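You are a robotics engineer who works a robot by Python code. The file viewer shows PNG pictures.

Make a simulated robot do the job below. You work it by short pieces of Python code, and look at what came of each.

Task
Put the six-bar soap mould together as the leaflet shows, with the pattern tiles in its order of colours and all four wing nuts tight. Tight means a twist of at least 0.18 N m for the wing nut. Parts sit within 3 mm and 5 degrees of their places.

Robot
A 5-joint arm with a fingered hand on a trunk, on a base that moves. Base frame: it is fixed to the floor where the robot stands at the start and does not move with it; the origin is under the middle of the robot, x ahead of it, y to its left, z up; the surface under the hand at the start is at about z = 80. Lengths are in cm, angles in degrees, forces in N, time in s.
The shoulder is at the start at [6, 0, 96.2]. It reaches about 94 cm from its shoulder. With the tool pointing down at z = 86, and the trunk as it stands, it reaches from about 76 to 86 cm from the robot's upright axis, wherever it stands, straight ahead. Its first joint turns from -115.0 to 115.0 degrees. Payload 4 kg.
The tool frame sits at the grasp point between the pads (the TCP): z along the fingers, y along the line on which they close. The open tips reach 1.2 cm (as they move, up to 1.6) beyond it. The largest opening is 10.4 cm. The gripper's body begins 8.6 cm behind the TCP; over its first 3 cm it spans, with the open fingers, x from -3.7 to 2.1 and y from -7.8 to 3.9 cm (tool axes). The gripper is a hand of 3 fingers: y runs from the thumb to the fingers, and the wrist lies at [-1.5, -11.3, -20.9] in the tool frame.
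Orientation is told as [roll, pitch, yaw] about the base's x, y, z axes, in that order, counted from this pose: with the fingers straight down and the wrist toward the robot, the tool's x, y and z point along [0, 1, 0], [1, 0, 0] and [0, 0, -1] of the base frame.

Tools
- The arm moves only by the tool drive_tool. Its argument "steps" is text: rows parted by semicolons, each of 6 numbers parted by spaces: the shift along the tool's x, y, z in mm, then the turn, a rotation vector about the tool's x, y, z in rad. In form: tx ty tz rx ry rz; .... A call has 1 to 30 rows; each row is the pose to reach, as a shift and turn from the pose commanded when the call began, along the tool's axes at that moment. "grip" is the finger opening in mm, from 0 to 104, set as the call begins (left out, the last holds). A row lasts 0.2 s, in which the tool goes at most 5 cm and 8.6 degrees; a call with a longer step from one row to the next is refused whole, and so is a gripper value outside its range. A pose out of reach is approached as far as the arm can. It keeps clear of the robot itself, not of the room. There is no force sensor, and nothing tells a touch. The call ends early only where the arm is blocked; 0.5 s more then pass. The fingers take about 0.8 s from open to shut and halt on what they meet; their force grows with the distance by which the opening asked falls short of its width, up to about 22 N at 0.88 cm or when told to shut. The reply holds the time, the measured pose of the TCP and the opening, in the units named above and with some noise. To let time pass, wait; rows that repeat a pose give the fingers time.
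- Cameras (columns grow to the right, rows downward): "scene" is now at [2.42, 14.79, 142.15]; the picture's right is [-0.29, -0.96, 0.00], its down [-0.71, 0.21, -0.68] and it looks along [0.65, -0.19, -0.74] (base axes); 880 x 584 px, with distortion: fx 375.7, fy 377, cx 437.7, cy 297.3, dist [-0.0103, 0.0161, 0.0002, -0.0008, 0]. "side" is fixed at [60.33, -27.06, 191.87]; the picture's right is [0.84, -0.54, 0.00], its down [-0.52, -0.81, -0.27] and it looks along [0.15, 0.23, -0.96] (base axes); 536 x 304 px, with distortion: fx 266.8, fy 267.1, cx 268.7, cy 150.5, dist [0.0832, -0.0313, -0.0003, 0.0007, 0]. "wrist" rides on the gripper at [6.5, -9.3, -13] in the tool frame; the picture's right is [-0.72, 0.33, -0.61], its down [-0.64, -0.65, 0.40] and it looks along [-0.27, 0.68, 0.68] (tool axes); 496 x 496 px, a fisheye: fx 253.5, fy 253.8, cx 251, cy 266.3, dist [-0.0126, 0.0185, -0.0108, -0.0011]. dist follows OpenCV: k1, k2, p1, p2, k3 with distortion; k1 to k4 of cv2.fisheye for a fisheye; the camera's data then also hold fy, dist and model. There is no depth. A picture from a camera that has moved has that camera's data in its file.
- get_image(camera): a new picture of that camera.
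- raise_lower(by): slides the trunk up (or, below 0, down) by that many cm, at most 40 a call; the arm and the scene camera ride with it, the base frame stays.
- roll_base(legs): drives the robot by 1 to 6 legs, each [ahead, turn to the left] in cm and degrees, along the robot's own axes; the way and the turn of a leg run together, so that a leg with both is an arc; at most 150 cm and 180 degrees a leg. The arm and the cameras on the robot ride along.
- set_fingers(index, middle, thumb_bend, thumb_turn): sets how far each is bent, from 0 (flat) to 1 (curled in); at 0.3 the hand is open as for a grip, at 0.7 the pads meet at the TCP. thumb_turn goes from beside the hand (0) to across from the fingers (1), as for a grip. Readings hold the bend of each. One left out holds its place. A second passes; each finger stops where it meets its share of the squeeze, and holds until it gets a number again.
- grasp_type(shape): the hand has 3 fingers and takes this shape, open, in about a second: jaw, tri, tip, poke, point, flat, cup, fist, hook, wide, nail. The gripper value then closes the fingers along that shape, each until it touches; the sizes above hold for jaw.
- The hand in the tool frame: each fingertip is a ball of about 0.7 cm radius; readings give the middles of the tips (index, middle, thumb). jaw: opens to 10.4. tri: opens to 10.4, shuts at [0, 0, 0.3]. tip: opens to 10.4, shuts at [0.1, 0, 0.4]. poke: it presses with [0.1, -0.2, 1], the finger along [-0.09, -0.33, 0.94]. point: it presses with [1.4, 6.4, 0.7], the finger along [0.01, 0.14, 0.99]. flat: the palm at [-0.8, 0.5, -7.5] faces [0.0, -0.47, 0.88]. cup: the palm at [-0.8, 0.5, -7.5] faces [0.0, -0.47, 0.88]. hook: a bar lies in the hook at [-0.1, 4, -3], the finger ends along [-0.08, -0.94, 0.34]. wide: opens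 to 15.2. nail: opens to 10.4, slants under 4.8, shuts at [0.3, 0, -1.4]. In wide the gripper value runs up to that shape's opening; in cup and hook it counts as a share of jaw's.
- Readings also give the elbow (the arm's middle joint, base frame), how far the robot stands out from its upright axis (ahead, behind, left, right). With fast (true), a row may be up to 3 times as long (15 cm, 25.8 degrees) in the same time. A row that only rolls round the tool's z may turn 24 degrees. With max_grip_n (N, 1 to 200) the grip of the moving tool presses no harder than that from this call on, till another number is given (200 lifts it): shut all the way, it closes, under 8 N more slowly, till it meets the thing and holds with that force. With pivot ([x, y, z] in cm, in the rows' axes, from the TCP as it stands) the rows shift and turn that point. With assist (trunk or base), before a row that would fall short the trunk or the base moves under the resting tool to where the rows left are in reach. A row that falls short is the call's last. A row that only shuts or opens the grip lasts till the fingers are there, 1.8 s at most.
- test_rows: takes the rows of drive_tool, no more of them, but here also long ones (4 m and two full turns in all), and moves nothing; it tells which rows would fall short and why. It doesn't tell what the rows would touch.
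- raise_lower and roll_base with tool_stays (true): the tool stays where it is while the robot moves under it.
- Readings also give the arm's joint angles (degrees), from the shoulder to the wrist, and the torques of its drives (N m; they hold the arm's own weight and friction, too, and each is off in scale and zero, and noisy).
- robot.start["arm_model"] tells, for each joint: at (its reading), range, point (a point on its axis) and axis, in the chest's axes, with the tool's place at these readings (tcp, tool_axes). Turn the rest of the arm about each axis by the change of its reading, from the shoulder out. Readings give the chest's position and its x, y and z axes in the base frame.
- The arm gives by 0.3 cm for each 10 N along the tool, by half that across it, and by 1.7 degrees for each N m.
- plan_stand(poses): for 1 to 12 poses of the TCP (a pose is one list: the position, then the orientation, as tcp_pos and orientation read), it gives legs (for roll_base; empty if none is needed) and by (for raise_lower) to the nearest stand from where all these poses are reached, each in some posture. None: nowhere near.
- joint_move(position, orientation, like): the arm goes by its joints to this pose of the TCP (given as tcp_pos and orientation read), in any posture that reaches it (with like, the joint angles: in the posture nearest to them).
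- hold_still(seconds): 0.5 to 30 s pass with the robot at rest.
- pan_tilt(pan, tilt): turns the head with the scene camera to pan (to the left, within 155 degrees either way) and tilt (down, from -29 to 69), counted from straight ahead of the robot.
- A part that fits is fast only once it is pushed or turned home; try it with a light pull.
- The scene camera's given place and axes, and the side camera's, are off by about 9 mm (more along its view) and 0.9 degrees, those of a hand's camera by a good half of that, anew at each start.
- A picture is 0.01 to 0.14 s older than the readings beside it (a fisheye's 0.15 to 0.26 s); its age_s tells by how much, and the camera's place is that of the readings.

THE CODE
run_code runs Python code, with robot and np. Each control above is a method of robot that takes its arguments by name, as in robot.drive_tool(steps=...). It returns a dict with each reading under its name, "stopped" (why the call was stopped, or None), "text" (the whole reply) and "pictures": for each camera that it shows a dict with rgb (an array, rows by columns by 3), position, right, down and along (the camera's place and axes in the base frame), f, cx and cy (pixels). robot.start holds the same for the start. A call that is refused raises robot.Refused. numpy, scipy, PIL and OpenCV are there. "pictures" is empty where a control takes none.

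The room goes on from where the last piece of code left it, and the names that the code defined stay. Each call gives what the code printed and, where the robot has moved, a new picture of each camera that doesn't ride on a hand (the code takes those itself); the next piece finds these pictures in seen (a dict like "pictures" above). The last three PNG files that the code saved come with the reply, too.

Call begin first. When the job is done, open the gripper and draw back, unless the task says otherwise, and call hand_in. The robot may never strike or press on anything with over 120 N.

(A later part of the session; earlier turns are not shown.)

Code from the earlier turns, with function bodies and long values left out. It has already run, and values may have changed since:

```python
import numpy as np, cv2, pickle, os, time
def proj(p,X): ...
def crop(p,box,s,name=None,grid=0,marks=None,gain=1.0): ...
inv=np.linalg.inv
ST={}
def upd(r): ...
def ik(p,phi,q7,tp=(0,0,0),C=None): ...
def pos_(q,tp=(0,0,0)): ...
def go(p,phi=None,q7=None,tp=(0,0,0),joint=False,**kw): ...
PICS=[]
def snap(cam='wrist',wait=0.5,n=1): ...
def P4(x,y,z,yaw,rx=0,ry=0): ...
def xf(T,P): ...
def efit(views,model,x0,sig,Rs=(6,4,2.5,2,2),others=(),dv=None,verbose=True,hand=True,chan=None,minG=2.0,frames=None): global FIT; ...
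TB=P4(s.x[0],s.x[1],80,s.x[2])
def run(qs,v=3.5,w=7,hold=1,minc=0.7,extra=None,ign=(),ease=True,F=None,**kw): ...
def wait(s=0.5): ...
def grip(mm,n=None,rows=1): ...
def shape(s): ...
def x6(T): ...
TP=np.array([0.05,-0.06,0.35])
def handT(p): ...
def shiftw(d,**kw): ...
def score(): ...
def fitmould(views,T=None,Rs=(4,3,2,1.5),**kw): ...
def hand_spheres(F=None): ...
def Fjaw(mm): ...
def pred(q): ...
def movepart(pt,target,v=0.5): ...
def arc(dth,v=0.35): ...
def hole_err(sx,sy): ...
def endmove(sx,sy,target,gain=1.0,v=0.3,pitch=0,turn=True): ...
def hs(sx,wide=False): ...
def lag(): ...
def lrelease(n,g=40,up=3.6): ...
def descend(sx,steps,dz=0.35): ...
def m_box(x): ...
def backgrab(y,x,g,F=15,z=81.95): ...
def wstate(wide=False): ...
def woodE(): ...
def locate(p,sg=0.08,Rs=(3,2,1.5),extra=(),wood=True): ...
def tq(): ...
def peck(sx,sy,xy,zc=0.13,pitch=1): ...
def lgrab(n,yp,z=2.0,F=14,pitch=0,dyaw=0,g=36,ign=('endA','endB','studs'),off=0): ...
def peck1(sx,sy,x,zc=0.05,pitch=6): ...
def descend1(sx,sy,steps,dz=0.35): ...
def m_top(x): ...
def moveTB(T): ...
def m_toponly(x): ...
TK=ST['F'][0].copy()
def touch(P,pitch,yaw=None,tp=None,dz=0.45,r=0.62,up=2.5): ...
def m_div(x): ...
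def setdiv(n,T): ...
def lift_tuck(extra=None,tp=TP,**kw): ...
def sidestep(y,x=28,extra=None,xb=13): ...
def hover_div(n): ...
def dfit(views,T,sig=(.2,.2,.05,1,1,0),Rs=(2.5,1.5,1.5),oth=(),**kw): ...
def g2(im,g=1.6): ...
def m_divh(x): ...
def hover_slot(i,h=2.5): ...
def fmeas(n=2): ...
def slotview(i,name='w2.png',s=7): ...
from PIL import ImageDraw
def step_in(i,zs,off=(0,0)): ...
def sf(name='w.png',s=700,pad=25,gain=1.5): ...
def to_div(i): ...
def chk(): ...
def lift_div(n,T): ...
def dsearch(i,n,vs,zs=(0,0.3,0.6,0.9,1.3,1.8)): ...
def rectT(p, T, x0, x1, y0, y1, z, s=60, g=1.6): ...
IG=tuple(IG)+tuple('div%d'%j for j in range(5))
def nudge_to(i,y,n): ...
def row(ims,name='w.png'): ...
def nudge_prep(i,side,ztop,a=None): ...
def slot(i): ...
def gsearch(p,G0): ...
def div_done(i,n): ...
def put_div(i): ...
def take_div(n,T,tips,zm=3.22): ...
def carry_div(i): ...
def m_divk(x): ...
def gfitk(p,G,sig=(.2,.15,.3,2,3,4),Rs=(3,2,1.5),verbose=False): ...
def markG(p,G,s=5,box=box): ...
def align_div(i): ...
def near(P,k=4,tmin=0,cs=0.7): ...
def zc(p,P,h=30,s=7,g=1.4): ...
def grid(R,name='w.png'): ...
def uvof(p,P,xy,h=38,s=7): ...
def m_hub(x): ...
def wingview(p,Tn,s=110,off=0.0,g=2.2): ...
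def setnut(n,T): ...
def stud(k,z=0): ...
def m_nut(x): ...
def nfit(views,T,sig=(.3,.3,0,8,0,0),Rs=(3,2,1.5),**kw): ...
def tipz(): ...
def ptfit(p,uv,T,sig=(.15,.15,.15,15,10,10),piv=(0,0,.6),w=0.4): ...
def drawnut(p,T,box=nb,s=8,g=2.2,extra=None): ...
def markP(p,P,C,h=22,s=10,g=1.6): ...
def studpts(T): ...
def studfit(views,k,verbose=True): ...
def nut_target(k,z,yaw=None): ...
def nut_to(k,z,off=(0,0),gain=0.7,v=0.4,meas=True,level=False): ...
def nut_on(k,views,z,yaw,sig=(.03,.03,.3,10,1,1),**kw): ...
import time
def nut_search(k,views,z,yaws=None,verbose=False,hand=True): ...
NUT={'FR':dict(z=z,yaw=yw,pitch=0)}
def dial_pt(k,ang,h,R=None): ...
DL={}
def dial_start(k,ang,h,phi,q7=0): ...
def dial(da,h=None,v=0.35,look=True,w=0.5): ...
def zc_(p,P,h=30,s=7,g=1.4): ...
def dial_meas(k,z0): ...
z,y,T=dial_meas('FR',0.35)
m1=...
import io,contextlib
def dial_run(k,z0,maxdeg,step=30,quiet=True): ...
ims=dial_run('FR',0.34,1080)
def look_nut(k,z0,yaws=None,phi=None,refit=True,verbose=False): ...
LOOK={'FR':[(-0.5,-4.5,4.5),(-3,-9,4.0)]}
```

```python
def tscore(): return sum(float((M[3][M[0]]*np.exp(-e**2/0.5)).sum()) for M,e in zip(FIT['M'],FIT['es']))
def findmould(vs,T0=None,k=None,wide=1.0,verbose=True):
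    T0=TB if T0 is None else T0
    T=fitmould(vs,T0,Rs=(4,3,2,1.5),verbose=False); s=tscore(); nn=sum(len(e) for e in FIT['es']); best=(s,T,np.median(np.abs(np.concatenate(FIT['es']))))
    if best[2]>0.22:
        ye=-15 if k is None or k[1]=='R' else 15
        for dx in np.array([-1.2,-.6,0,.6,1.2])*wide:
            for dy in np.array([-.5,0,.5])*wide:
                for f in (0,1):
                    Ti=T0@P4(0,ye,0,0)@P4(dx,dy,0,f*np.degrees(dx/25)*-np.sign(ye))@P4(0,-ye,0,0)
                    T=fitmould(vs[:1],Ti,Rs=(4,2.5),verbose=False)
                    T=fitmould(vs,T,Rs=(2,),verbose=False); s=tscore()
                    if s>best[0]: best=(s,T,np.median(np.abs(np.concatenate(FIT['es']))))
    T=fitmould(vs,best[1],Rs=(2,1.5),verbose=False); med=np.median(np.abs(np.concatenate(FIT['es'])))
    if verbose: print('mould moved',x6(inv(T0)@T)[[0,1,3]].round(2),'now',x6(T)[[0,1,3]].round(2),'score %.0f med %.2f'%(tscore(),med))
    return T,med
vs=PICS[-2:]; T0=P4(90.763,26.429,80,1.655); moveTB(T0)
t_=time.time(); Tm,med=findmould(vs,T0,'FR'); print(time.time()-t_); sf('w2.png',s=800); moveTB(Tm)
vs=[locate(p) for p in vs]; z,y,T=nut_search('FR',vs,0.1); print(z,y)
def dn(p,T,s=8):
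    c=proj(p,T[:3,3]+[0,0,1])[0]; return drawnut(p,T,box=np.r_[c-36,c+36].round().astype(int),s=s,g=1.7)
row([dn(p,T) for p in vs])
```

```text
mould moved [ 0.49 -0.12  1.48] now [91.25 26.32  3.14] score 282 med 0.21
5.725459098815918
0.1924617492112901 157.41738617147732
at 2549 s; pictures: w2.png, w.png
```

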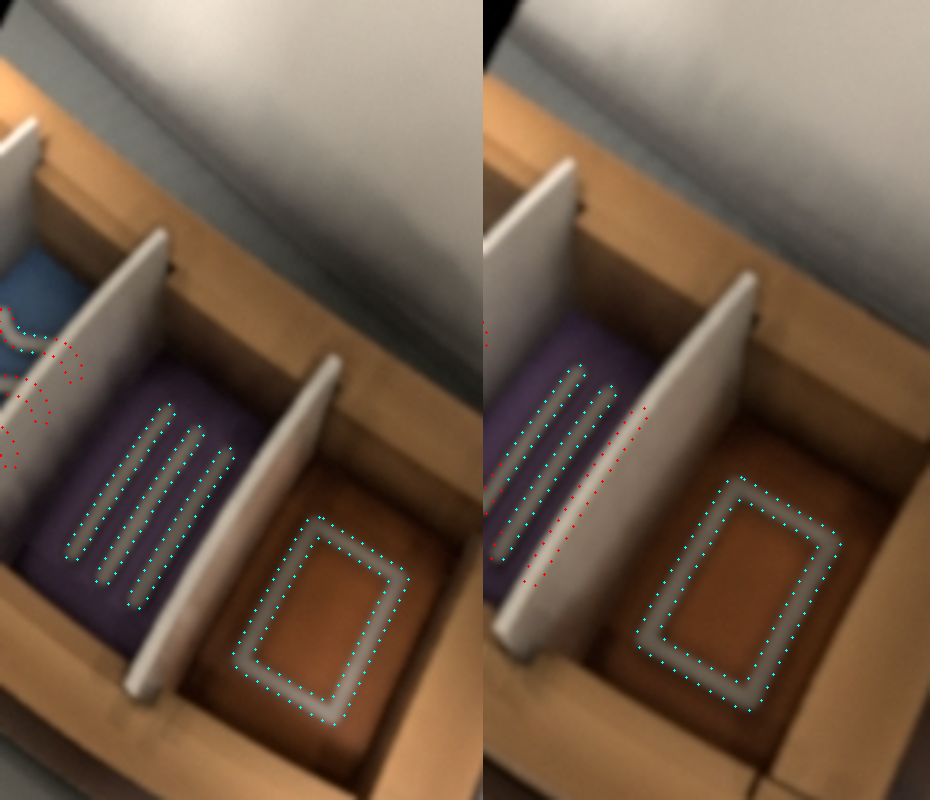

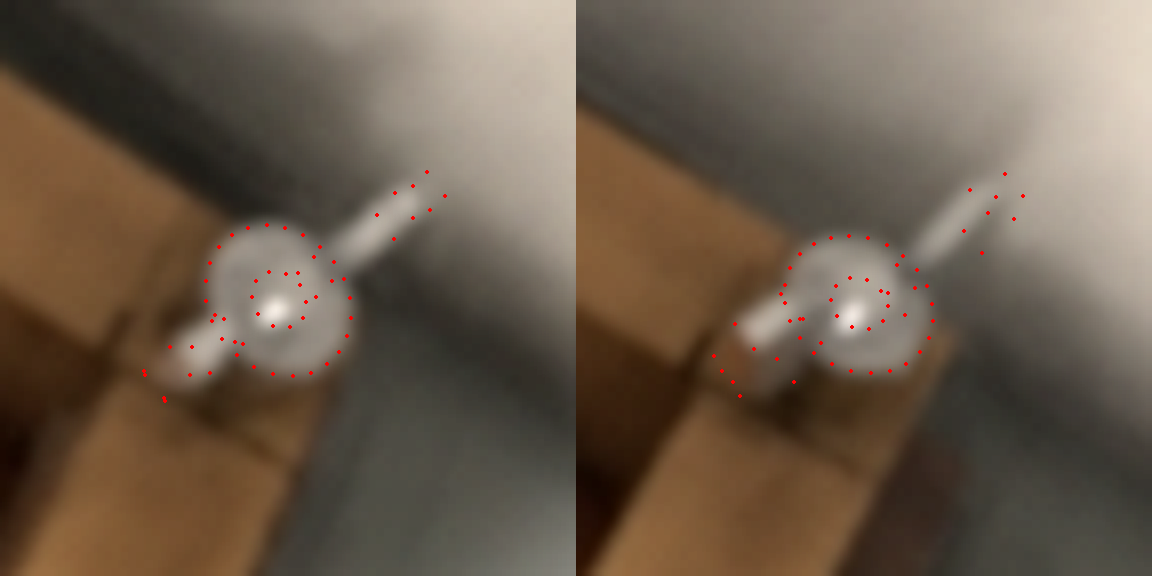

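```python
def fingers(i=None,m=None,tb=None,tt=None):
    kw={k:v for k,v in dict(index=i,middle=m,thumb_bend=tb,thumb_turn=tt).items() if v is not None}
    upd(robot.set_fingers(**kw)); return ST['F']
print(fingers(0.68,0.93,1.0,1.0).ravel(),ST['r']['bend']); wait(0.5); print(ST['F'].ravel())
TK2=ST['F'][0].copy()
RD=1.55
def dial_start(k,ang,h,phi,q7=0):
    DL.update(k=k,ang=ang,h=h,phi=phi,q7=q7,b=np.zeros(3),tp=ST['F'][0].copy())
    P=dial_pt(k,ang,h); go(P+[0,0,3],phi,q7,DL['tp'],v=2); go(P+[0,0,1.5],phi,q7,DL['tp'],v=1,ign=IG)
    r=locate(snap(n=2)); t=xf(handT(r),ST['F'][0])[0]; DL['b']=np.clip((t-P-[0,0,1.5])*0.4,-.1,.1); print('bias',DL['b'].round(2))
    go(P-DL['b'],phi,q7,DL['tp'],v=0.6,ign=IG); wait(0.5); DL['t0']=tq(); DL['F0']=ST['F'][0].copy()
def dial(da,h=None,v=0.35,w=0.5):
    k=DL['k']; h0=DL['h']; h=h0 if h is None else h; n=int(max(2,abs(da)/6))
    tp0=DL['tp']; tp1=tp0+(ST['F'][0]-tp0)*0.6
    qs=[ST['qc']]+[ik(dial_pt(k,DL['ang']-da*t,h0+(h-h0)*t)-DL['b'],DL['phi'],DL['q7'],tp0+(tp1-tp0)*t) for t in np.linspace(0,1,n+1)[1:]]
    run(qs,v=v,ign=IG,ease=False); DL['ang']-=da; DL['h']=h; DL['tp']=tp1
    p=snap(wait=w,n=2); r=locate(p,sg=0.12); DL['med']=np.median(np.abs(FIT['es'][0])); DL['r']=r; t=xf(handT(r),ST['F'][0])[0]-stud(k)[:3,3]; a=np.degrees(np.arctan2(t[1],t[0])); al=(a-DL['ang']+180)%360-180
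    dc=r['position']-p['position']; DL['al']=al; DL['dc']=dc; DL['R']=np.hypot(*t[:2])
    print('ang %.0f lagang %.0f R %.2f h %.2f'%(DL['ang'],al,DL['R'],t[2]),'dF',(ST['F'][0]-DL['F0']).round(2),'dtq',(tq()-DL['t0']).round(1),'cam',dc.round(2),'med %.2f'%DL['med'])
    return zc_(r,stud(k,1.2)[:3,3],34,5,1.8)
def dial_run(k,z0,maxdeg,step=25,quiet=False):
    a0=DL['ang']; log=[]; ims=[]
    while a0-DL['ang']<maxdeg:
        zz=max(z0-0.1*(a0-DL['ang'])/360,0)
        with contextlib.redirect_stdout(io.StringIO()) as f: im=dial(step,h=zz+1.08)
        log.append(f.getvalue().strip()); ims.append(im)
        if not quiet: print(log[-1])
        if abs((DL['ang']%360)-290)<=step/2: dial_meas(k,zz)
        if DL['al']>15 or np.hypot(*DL['dc'][:2])>0.17 or DL['med']>0.3 or DL['R']>2.0:
            print('STOP'); 
            if quiet: print('\n'.join(log[-4:]))
            break
    DL['log']=log
    return ims
dial_start('FR',-22+55,0.15+1.08,143)
ims=dial_run('FR',0.15,640); grid([ims[-10:-5],ims[-5:]] if len(ims)>5 else [ims])
```

```text
[ 0.74  2.88  0.75 -0.92 -1.2  -4.47  0.77  1.7  -2.85] [0.48, 0.93, 1.0, 1.0]
[ 0.8   3.47  0.73 -0.88 -1.19 -4.62  0.86  2.08 -2.81]
bias [ 0.1   0.01 -0.05]
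ang 8 lagang -2 R 1.67 h 1.23 dF [0. 0. 0.] dtq [ 1.5 -0.5  0.   0.1 -0. ] cam [-0.04 -0.06  0.08] med 0.31
STOP
at 2558 s; pictures: scene, side, w.png
```

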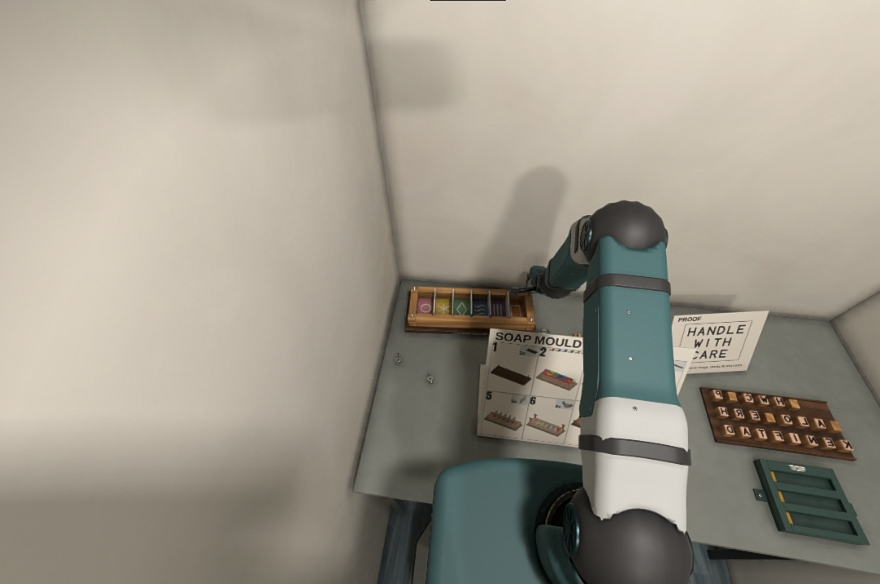

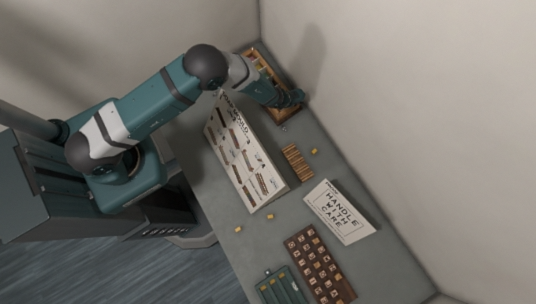

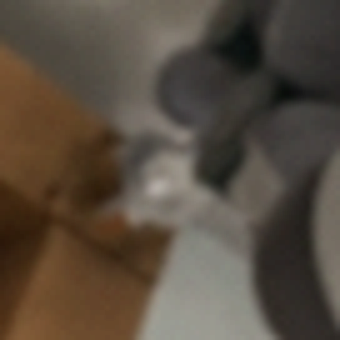

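```python
shiftw([0,0,3.5],v=1,ign=IG)
def overview():
    vs=[]
    for y in (-17,-6):
        P=xf(TB,[0,y,14])[0]; go(P,149,0,TP,v=2.5); vs.append(snap(n=3))
    return vs
vs=overview(); Tm,med=findmould(vs+PICS[-6:-4],TB,'FR'); moveTB(Tm)
go(np.array([91,0,94.]),143,0,TP,v=2.5)
FM=[]; ims=[]
for cfg in [(0.6,0.93,0.3,1.0),(0.6,0.93,0.5,0.7),(0.6,0.93,0.6,0.5),(0.3,0.6,0.6,0.85),(0.3,0.6,0.6,0.7),(0.3,0.7,0.7,0.7),(0.3,0.8,0.8,0.7),(0.3,0.6,0.7,0.55),(0.1,0.5,0.5,0.55),(0.1,0.5,0.5,0.8)]:
    fingers(*cfg); p=snap(wait=0.7); print(cfg,ST['F'].ravel(),ST['r']['bend']); FM.append((cfg,ST['F'].copy()))
    im=g2(crop(p,np.array([150,170,380,400]),1.6),1.6); d=ImageDraw.Draw(im)
    for u,v in (proj(p,xf(handT(p),ST['F']))-[150,170]+.5)*1.6: d.ellipse([u-2,v-2,u+2,v+2],fill=(255,0,0))
    ims.append(im)
grid([ims[:5],ims[5:]])
```

```text
mould moved [-0.    0.03 -0.04] now [91.25 26.35  3.1 ] score 851 med 0.18
(0.6, 0.93, 0.3, 1.0) [ 0.69  2.02  0.46 -0.96 -1.33 -4.67 -0.01 -6.    0.24] [0.6, 0.93, 0.33, 0.97]
(0.6, 0.93, 0.5, 0.7) [ 0.69  2.02  0.46 -0.96 -1.33 -4.67  4.22 -3.48 -0.34] [0.6, 0.93, 0.51, 0.73]
(0.6, 0.93, 0.6, 0.5) [ 0.69  2.02  0.46 -0.96 -1.33 -4.67  6.26 -2.18 -1.39] [0.6, 0.93, 0.4, 0.59]
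(0.3, 0.6, 0.6, 0.85) [ 0.66  5.56  0.44 -1.14  1.25 -0.33  2.03 -2.36  0.26] [0.32, 0.7, 0.6, 0.89]
(0.3, 0.6, 0.6, 0.7) [ 0.55  5.69  0.28 -1.05  2.    0.4   3.91 -2.28 -0.21] [0.31, 0.6, 0.53, 0.74]
(0.3, 0.7, 0.7, 0.7) [ 0.55  5.69  0.28 -1.1   0.75  0.36  3.75 -1.01 -0.19] [0.31, 0.7, 0.71, 0.75]
(0.3, 0.8, 0.8, 0.7) [ 0.55  5.69  0.28 -1.02 -0.97 -1.64  3.31  0.99 -1.  ] [0.31, 0.8, 0.86, 0.77]
(0.3, 0.6, 0.7, 0.55) [ 0.55  5.69  0.28 -1.08  1.99  0.36  5.31 -0.78 -0.9 ] [0.31, 0.6, 0.72, 0.6]
(0.1, 0.5, 0.5, 0.55) [ 0.98  8.54 -1.32 -1.12  3.27  0.44  5.95 -3.22 -1.26] [0.11, 0.5, 0.48, 0.59]
(0.1, 0.5, 0.5, 0.8) [ 0.98  8.54 -1.32 -1.12  3.27  0.44  2.74 -3.64  0.07] [0.1, 0.5, 0.53, 0.83]
at 2584 s; pictures: scene, side, w.png
```

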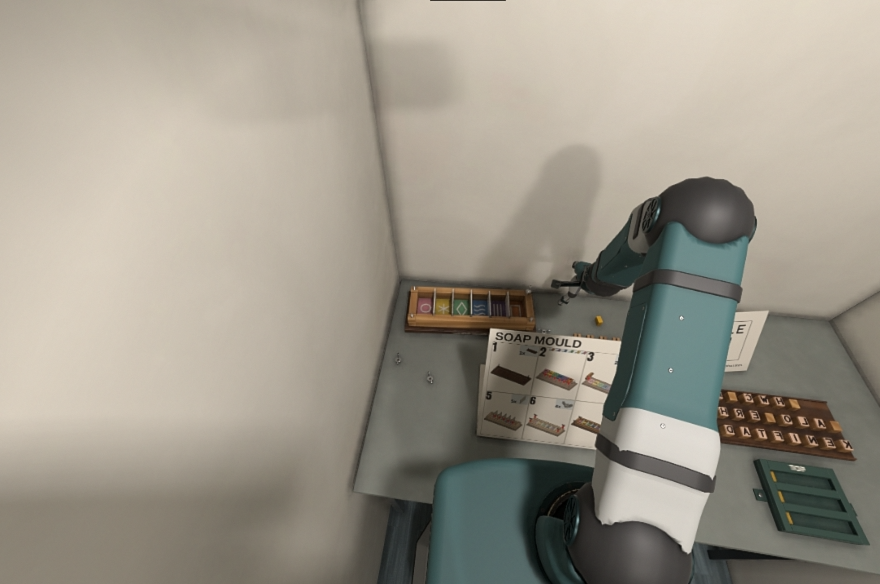

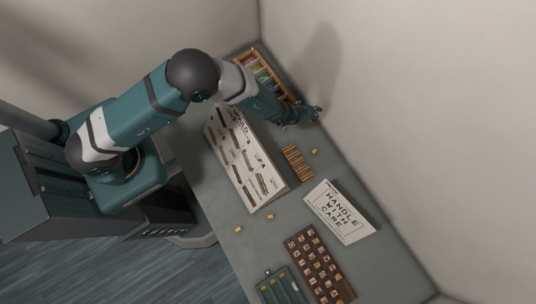

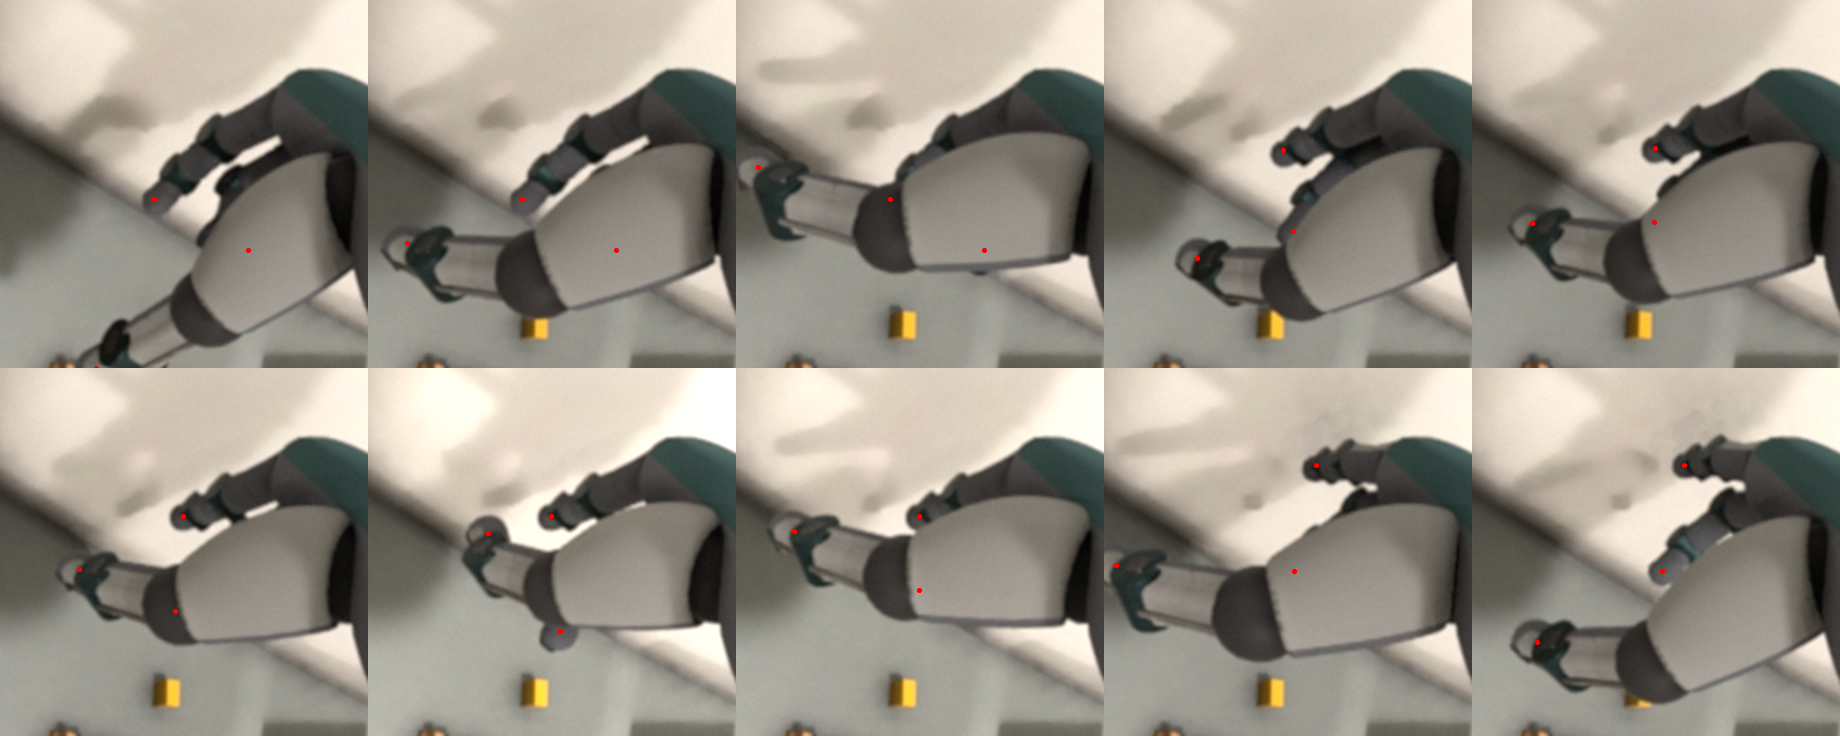

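```python
def dial_shape():
    grip(104,200,rows=2); shape('poke'); fingers(0.67); wait(0.5); print('dial finger',ST['F'].ravel(),ST['r']['bend'])
dial_shape()
def look_nut(k,z0,yaws=None,phi=None,refit=True,verbose=False):
    S=stud(k)[:3,3]; vs=[]; phi=DL['phi'] if phi is None else phi
    P0=pos_(ST['qc'],TK)
    if P0[2]<S[2]+3.2: go(np.r_[P0[:2],S[2]+3.6],None,None,TK,v=1,ign=IG)
    for d in LOOK[k]:
        go(S+d,phi,0,TK,v=2); vs.append(snap(n=3))
    if refit:
        Tm,med=findmould(vs,TB,k); assert med<0.3; moveTB(Tm)
    vs=[locate(p) for p in vs]
    z,y,T=nut_search(k,vs,z0,yaws,verbose=verbose); print('nut z %.3f yaw %.1f'%(z,y)); NUT.setdefault(k,{}).update(z=z,yaw=y,T=T,vs=vs)
    row([dn(p,T) for p in vs],'w2.png'); return z,y
LOOK={'FR':[(-3,-8,4.0),(-1,-3,6)]}
z,y=look_nut('FR',0.15,phi=143)
dial_start('FR',(y+55+90)%180-90,z+1.05,143)
ims=dial_run('FR',0.14,640,step=22); grid([ims[-10:-5],ims[-5:]] if len(ims)>5 else [ims])
```

```text
dial finger [ 0.59  1.11  0.34 -0.87 -0.34 -4.64  0.59 -0.28 -4.13] [0.67, 0.93, 1.0, 1.0]
mould moved [0.02 0.   0.08] now [91.27 26.35  3.18] score 296 med 0.25
nut z 0.244 yaw 158.2
bias [-0.01 -0.1  -0.01]
ang 11 lagang -2 R 1.71 h 1.24 dF [0. 0. 0.] dtq [ 0.3  0.  -0.5 -0.  -0. ] cam [0.01 0.04 0.1 ] med 0.33
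STOP
at 2597 s; pictures: scene, side, w2.png, w.png
```

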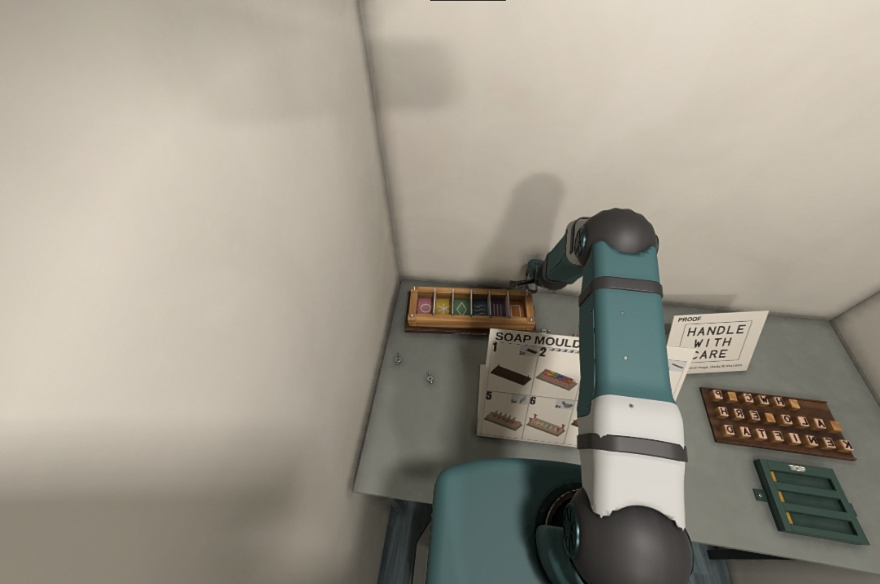

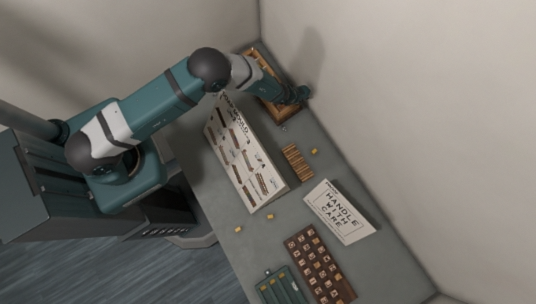

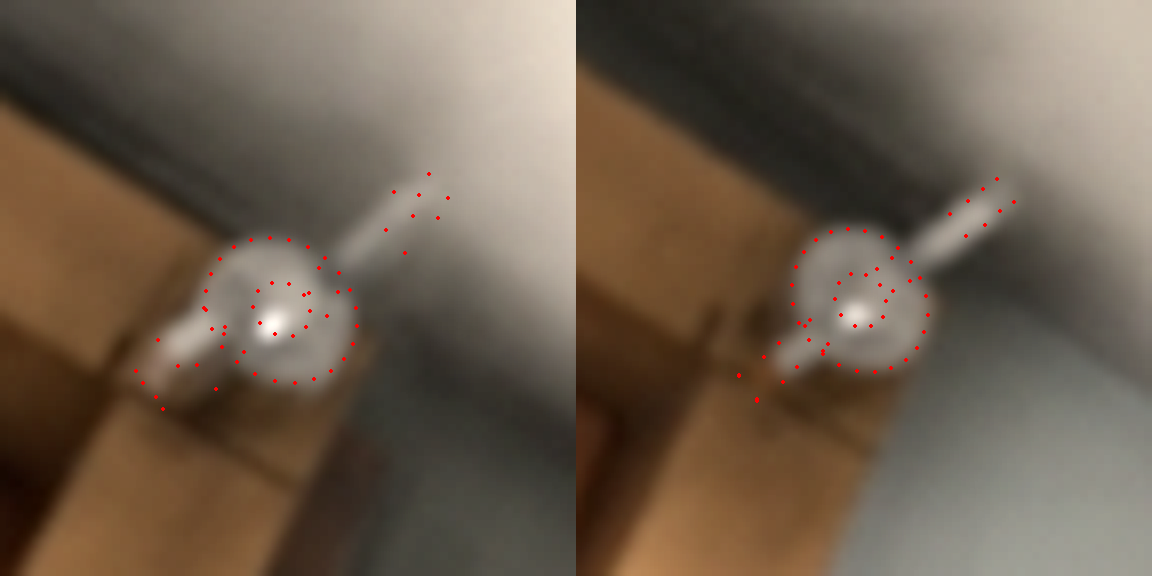

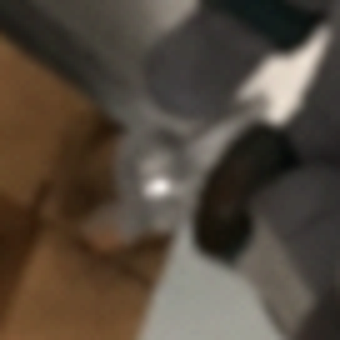

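```python
p=PICS[-1]; r=locate(p,sg=0.12); print(np.median(np.abs(FIT['es'][0])),score(),len(FIT['es'][0])); sf(s=1100,pad=10,gain=1.8)
r=locate(p,sg=0.12,wood=False); print(np.median(np.abs(FIT['es'][0])),score(),len(FIT['es'][0]),r['position']-p['position'])
```

```text
0.32624847575982474 197.9175533892565 314
0.2968568521901556 160.06759489840934 232 [-0.042  0.04   0.121]
at 2597 s; pictures: w.png
```

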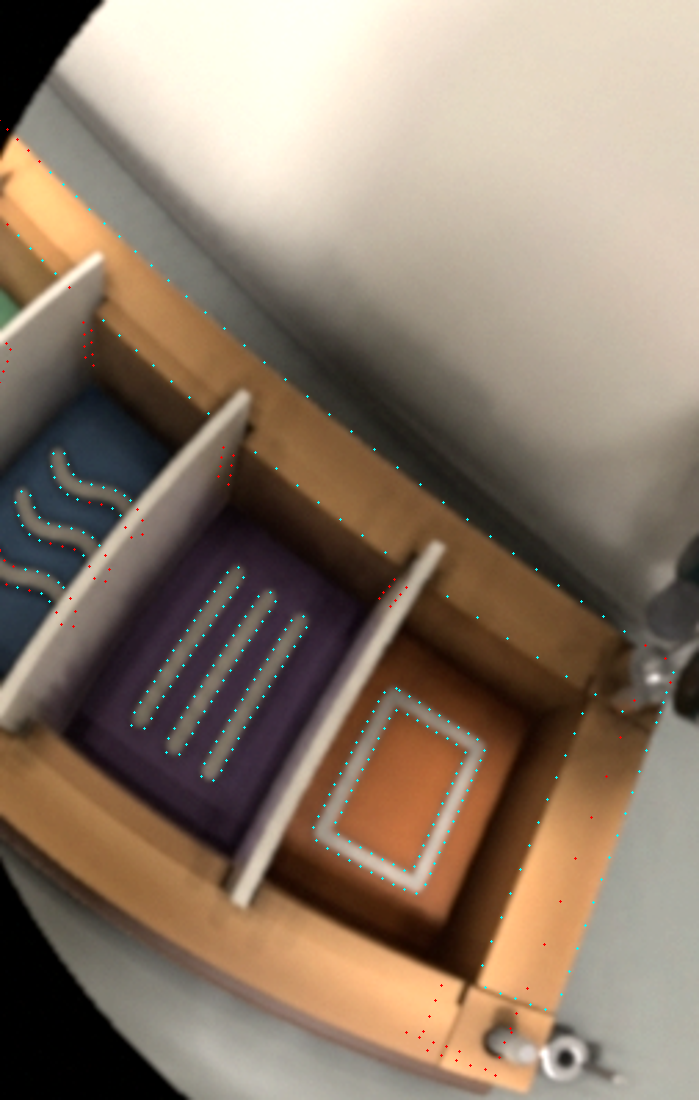

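```python
def dial_run(k,z0,maxdeg,step=25,quiet=False):
    a0=DL['ang']; log=[]; ims=[]; dcs=[]
    while a0-DL['ang']<maxdeg:
        zz=max(z0-0.1*(a0-DL['ang'])/360,0)
        with contextlib.redirect_stdout(io.StringIO()) as f: im=dial(step,h=zz+1.05)
        log.append(f.getvalue().strip()); ims.append(im)
        if not quiet: print(log[-1])
        if abs((DL['ang']%360)-290)<=step/2: dial_meas(k,zz)
        ref=np.median(dcs,axis=0) if len(dcs)>2 else np.zeros(2); dcs.append(DL['dc'][:2])
        if DL['al']>15 or np.hypot(*(DL['dc'][:2]-ref))>0.17 or DL['med']>0.52 or DL['R']>2.0:
            print('STOP'); DL['stop']=True
            if quiet: print('\n'.join(log[-4:]))
            break
    else: DL['stop']=False
    DL['log']=log
    return ims
DL['b']=np.array([0.03,-0.02,0.0])
ims=dial_run('FR',0.15,700,step=22); grid([ims[-10:-5],ims[-5:]] if len(ims)>5 else [ims])
```

```text
ang -11 lagang -1 R 1.65 h 1.12 dF [ 0.07 -0.04  0.08] dtq [-0.3 -0.3  0.2  0.   0. ] cam [0.02 0.01 0.06] med 0.35
ang -33 lagang -2 R 2.12 h 1.18 dF [-0.11  0.35  0.06] dtq [ 0.2 -0.  -0.5 -0.2 -0.1] cam [0.12 0.04 0.11] med 0.35
STOP
at 2601 s; pictures: scene, side, w.png
```

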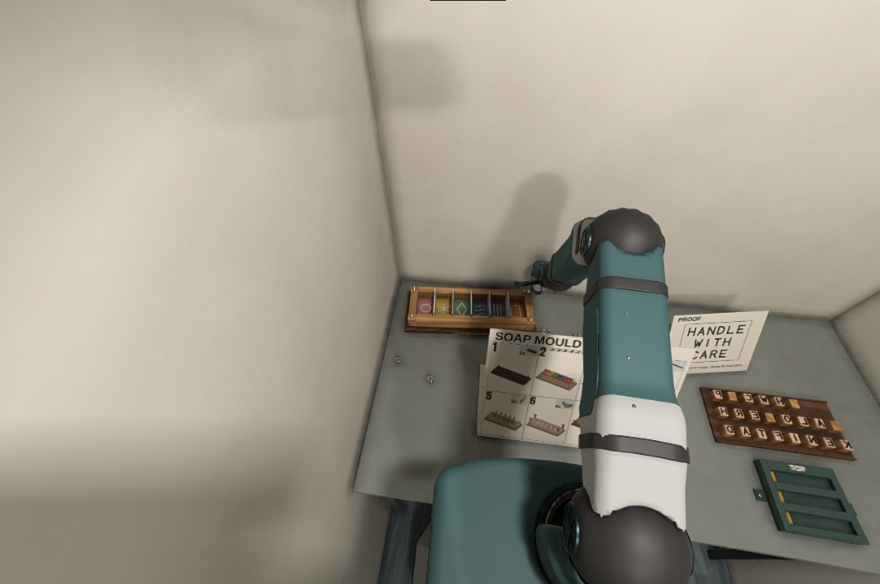

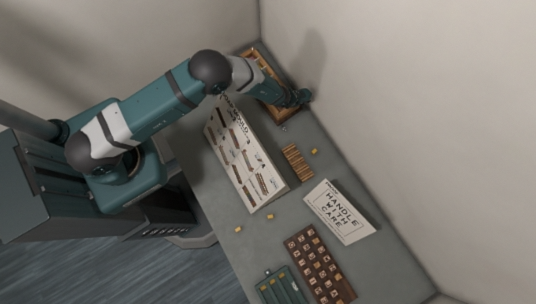

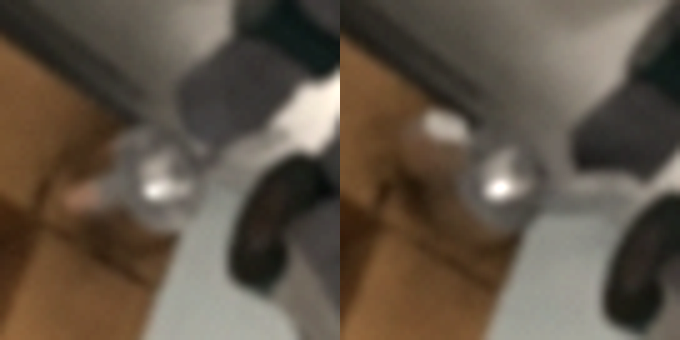

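```python
def dial(da,h=None,v=0.35,w=0.5):
    k=DL['k']; h0=DL['h']; h=h0 if h is None else h; n=int(max(2,abs(da)/6))
    tp0=DL['tp']; tp1=tp0+(ST['F'][0]-tp0)*0.75
    qs=[ST['qc']]+[ik(dial_pt(k,DL['ang']-da*t,h0+(h-h0)*t)-DL['b'],DL['phi'],DL['q7'],tp0+(tp1-tp0)*min(1,1.5*t)) for t in np.linspace(0,1,n+1)[1:]]
    run(qs,v=v,ign=IG,ease=False); DL['ang']-=da; DL['h']=h; DL['tp']=tp1
    p=snap(wait=w,n=2); r=locate(p,sg=0.12); DL['med']=np.median(np.abs(FIT['es'][0])); DL['r']=r; t=xf(handT(r),ST['F'][0])[0]-stud(k)[:3,3]; a=np.degrees(np.arctan2(t[1],t[0])); al=(a-DL['ang']+180)%360-180
    dc=r['position']-p['position']; DL['al']=al; DL['dc']=dc; DL['R']=np.hypot(*t[:2]); DL['dF']=ST['F'][0]-DL['F0']
    print('ang %.0f lagang %.0f R %.2f h %.2f'%(DL['ang'],al,DL['R'],t[2]),'dF',DL['dF'].round(2),'dtq',(tq()-DL['t0']).round(1)[:4],'cam',dc.round(2),'med %.2f'%DL['med'])
    return zc_(r,stud(k,1.2)[:3,3],34,5,1.8)
def dial_run(k,z0,maxdeg,step=25,quiet=False):
    a0=DL['ang']; log=[]; ims=[]; dcs=[]
    while a0-DL['ang']<maxdeg:
        zz=max(z0-0.1*(a0-DL['ang'])/360,0)
        with contextlib.redirect_stdout(io.StringIO()) as f: im=dial(step,h=zz+1.05)
        log.append(f.getvalue().strip()); ims.append(im)
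        if not quiet: print(log[-1])
        if abs((DL['ang']%360)-290)<=step/2: dial_meas(k,zz)
        ref=np.median(dcs,axis=0) if len(dcs)>2 else np.zeros(2); dcs.append(DL['dc'][:2])
        if DL['al']>20 or np.hypot(*(DL['dc'][:2]-ref))>0.2 or DL['med']>0.55 or DL['R']>2.25 or np.linalg.norm(DL['dF'])>1.0:
            print('STOP'); DL['stop']=True
            if quiet: print('\n'.join(log[-4:]))
            break
    else: DL['stop']=False
    DL['log']=log
    return ims
RD=1.5; DL['b']=np.array([0.06,0.0,0.0])
ims=dial_run('FR',0.14,700,step=20); grid([ims[-10:-5],ims[-5:]] if len(ims)>5 else [ims])
```

```text
ang -53 lagang 0 R 1.53 h 1.15 dF [0.05 0.21 0.11] dtq [ 0.4  0.2 -0.7 -0. ] cam [0.02 0.03 0.08] med 0.33
ang -73 lagang -1 R 1.61 h 1.20 dF [0.01 0.22 0.11] dtq [ 0.2 -0.4 -0.4  0. ] cam [ 0.04 -0.04  0.1 ] med 0.34
   nut z 0.216 yaw 59.9 (finger lead 46)
ang -93 lagang -7 R 1.64 h 1.21 dF [ 0.09 -0.05  0.07] dtq [-0.6  1.3  0.1 -0.2] cam [0.11 0.04 0.04] med 0.31
ang -113 lagang 8 R 1.79 h 1.27 dF [-0.04 -0.02 -0.05] dtq [-0.1  1.2  0.5  0. ] cam [-0.03  0.01  0.09] med 0.29
ang -133 lagang 3 R 1.96 h 1.18 dF [-0.22 -0.23 -0.04] dtq [ 0.4  0.1  0.1 -0.2] cam [ 0.04 -0.05  0.06] med 0.30
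ang -153 lagang 2 R 1.42 h 1.13 dF [-0.18 -0.08  0.05] dtq [-0.1  0.4 -0.8 -0.5] cam [ 0.05 -0.06  0.16] med 0.32
ang -173 lagang -4 R 1.44 h 1.23 dF [ 0.01 -0.1   0.01] dtq [-0.6  1.1  0.4 -0.3] cam [0.08 0.03 0.14] med 0.29
ang -193 lagang 3 R 1.52 h 1.18 dF [-0.03 -0.18  0.  ] dtq [-0.1  0.8  0.4  0. ] cam [0.05 0.04 0.07] med 0.30
ang -213 lagang 6 R 1.34 h 1.35 dF [-0.11 -0.05 -0.07] dtq [-2.4  0.6 -1.6 -0.7] cam [0.02 0.06 0.05] med 0.30
ang -233 lagang -5 R 1.76 h 1.20 dF [ 0.06 -0.04  0.09] dtq [ 2.4  1.  -0.4 -0.2] cam [-0.02 -0.13  0.05] med 0.30
ang -253 lagang -1 R 1.78 h 1.19 dF [-0.06 -0.09  0.12] dtq [ 3.   1.3 -1.3 -0.4] cam [ 0.1   0.11 -0.01] med 0.31
ang -273 lagang 1 R 1.88 h 1.35 dF [0.31 0.11 0.06] dtq [ 1.  -1.1 -3.1 -1.2] cam [-0.07 -0.02  0.05] med 0.30
ang -293 lagang 7 R 1.52 h 1.28 dF [0.06 0.12 0.08] dtq [ 2.   0.3 -2.7 -0.7] cam [-0.07  0.17  0.05] med 0.31
ang -313 lagang -21 R 2.20 h 0.91 dF [0.23 1.07 0.24] dtq [1.3 1.4 0.7 0.2] cam [-0.09 -0.02  0.02] med 0.29
STOP
at 2625 s; pictures: scene, side, w.png
```

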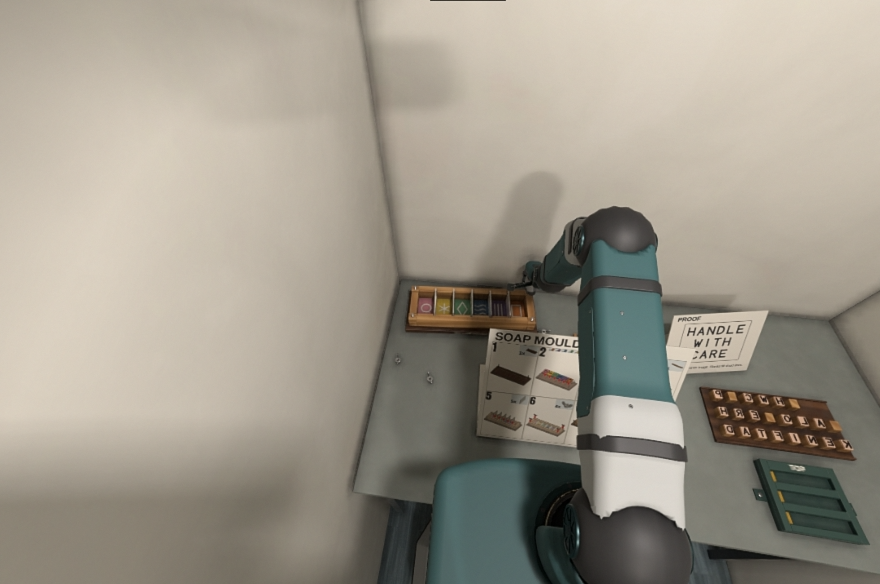

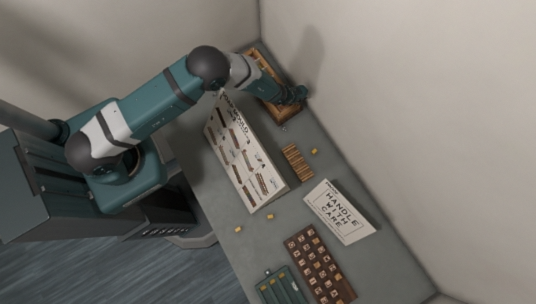

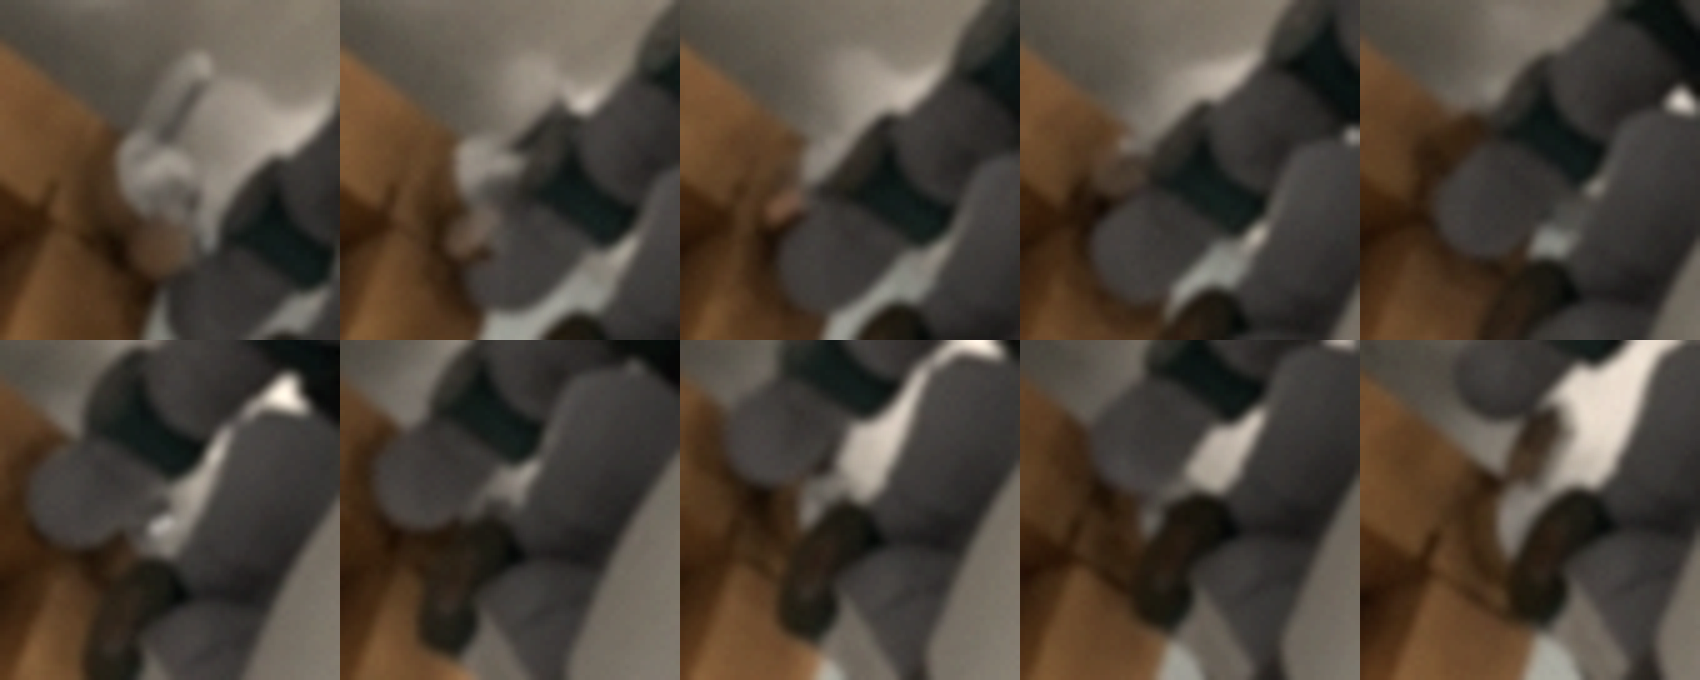

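```python
z,y=look_nut('FR',0.05,phi=143); print(ST['F'].ravel(),ST['r']['bend'])
vs=NUT['FR']['vs']
row([zc_(p,stud('FR',0.8)[:3,3],34,11,1.8) for p in vs])
```

```text
mould moved [ 0.14 -0.31 -0.06] now [91.42 26.05  3.12] score 301 med 0.25
nut z 0.121 yaw 33.2
[ 0.59  1.7   0.58 -0.87 -0.34 -4.64  0.59 -0.28 -4.13] [0.61, 0.93, 1.0, 1.0]
at 2631 s; pictures: scene, side, w2.png, w.png
```

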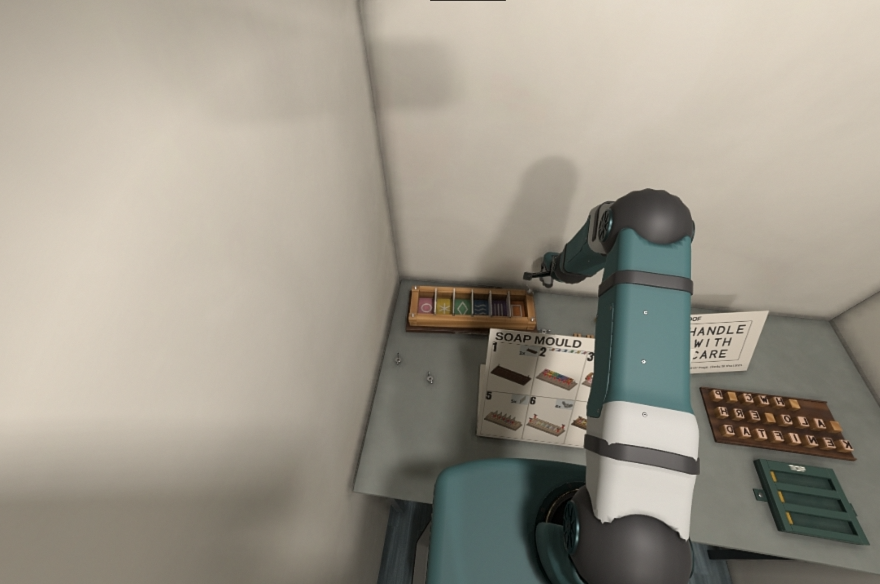

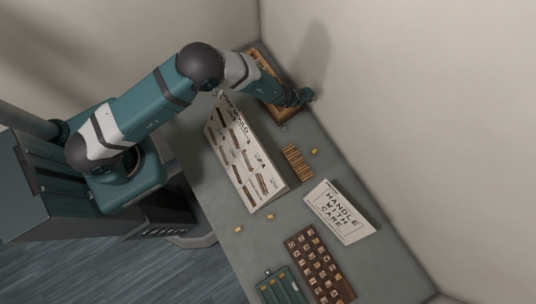

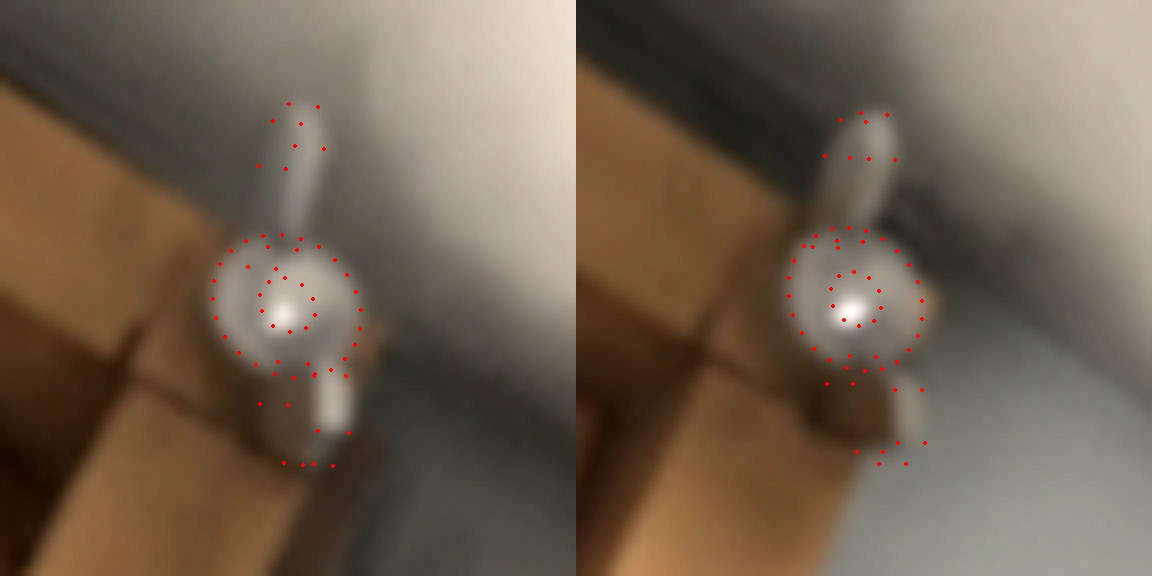

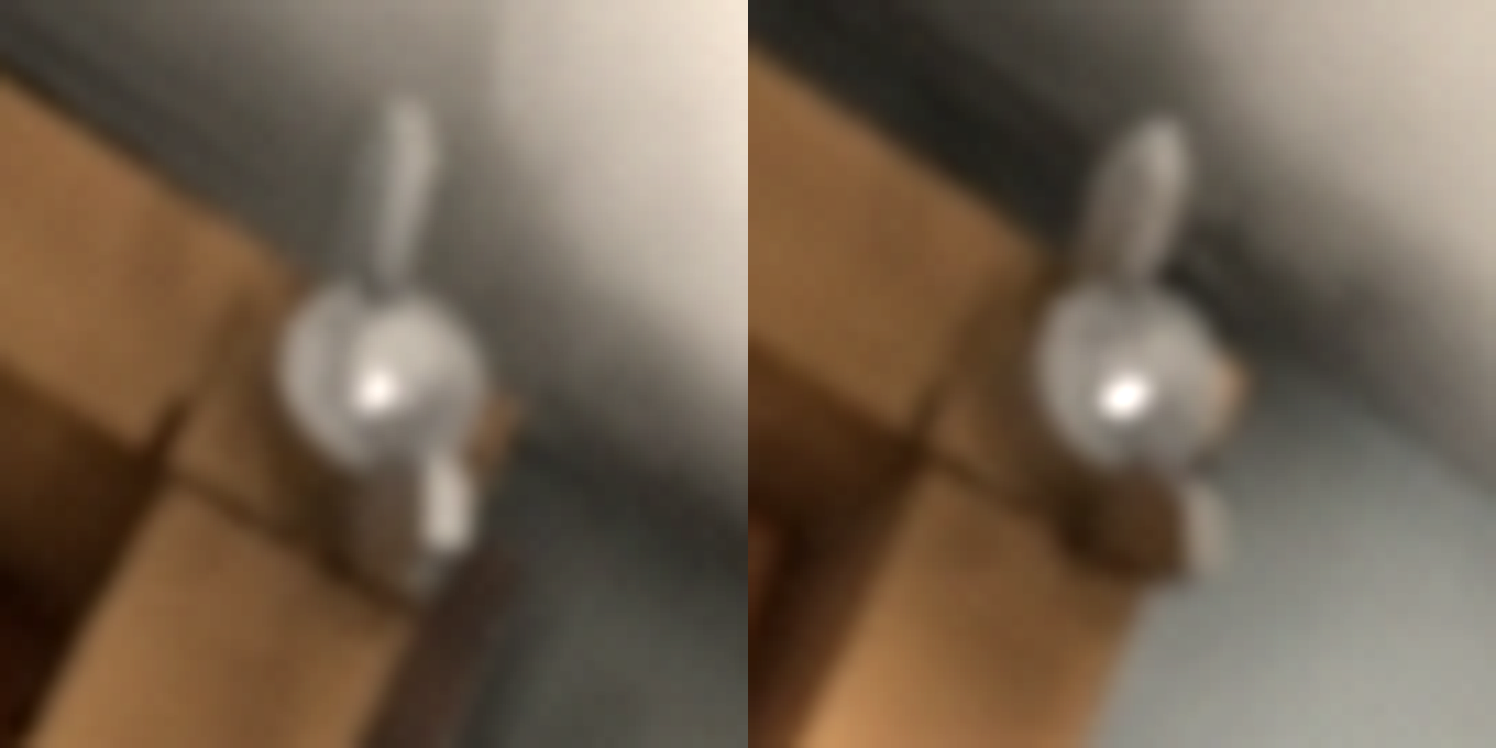

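```python
fingers(0.67); wait(0.5); print(ST['F'].ravel())
dial_start('FR',213+52-360,1.15,143)
ims=[]
for a in (12,12,12,12,12):
    ims.append(dial(a))
    z,y,T=nut_search('FR',[DL['r']],0.1,yaws=[-20,-8,4,16,28],hand=False); print('    yaw %.1f z %.2f'%(y,z))
    if DL['al']>15 or np.hypot(*DL['dc'][:2])>0.2 or DL['med']>0.55: break
row(ims)
```

```text
[ 0.66  1.07  0.41 -0.87 -0.34 -4.64  0.59 -0.28 -4.13]
bias [ 0.08 -0.07 -0.03]
ang -107 lagang 5 R 1.59 h 1.24 dF [0. 0. 0.] dtq [ 0.4 -0.2  0.5  0.1] cam [-0.    0.04  0.06] med 0.31
    yaw 33.4 z 0.11
ang -119 lagang 6 R 1.61 h 1.25 dF [0. 0. 0.] dtq [-0.1  0.9  0.1  0. ] cam [-0.02  0.03 -0.01] med 0.30
    yaw 31.1 z 0.09
ang -131 lagang 8 R 1.55 h 1.30 dF [ 0.06 -0.06 -0.07] dtq [-2.2  2.1  2.4  0.8] cam [0.01 0.03 0.02] med 0.32
    yaw 32.5 z 0.11
ang -143 lagang 21 R 1.61 h 1.11 dF [0.01 0.02 0.12] dtq [-4.   3.3  3.8  1.6] cam [ 0.09 -0.    0.01] med 0.33
    yaw 31.3 z 0.12
at 2641 s; pictures: scene, side, w.png
```

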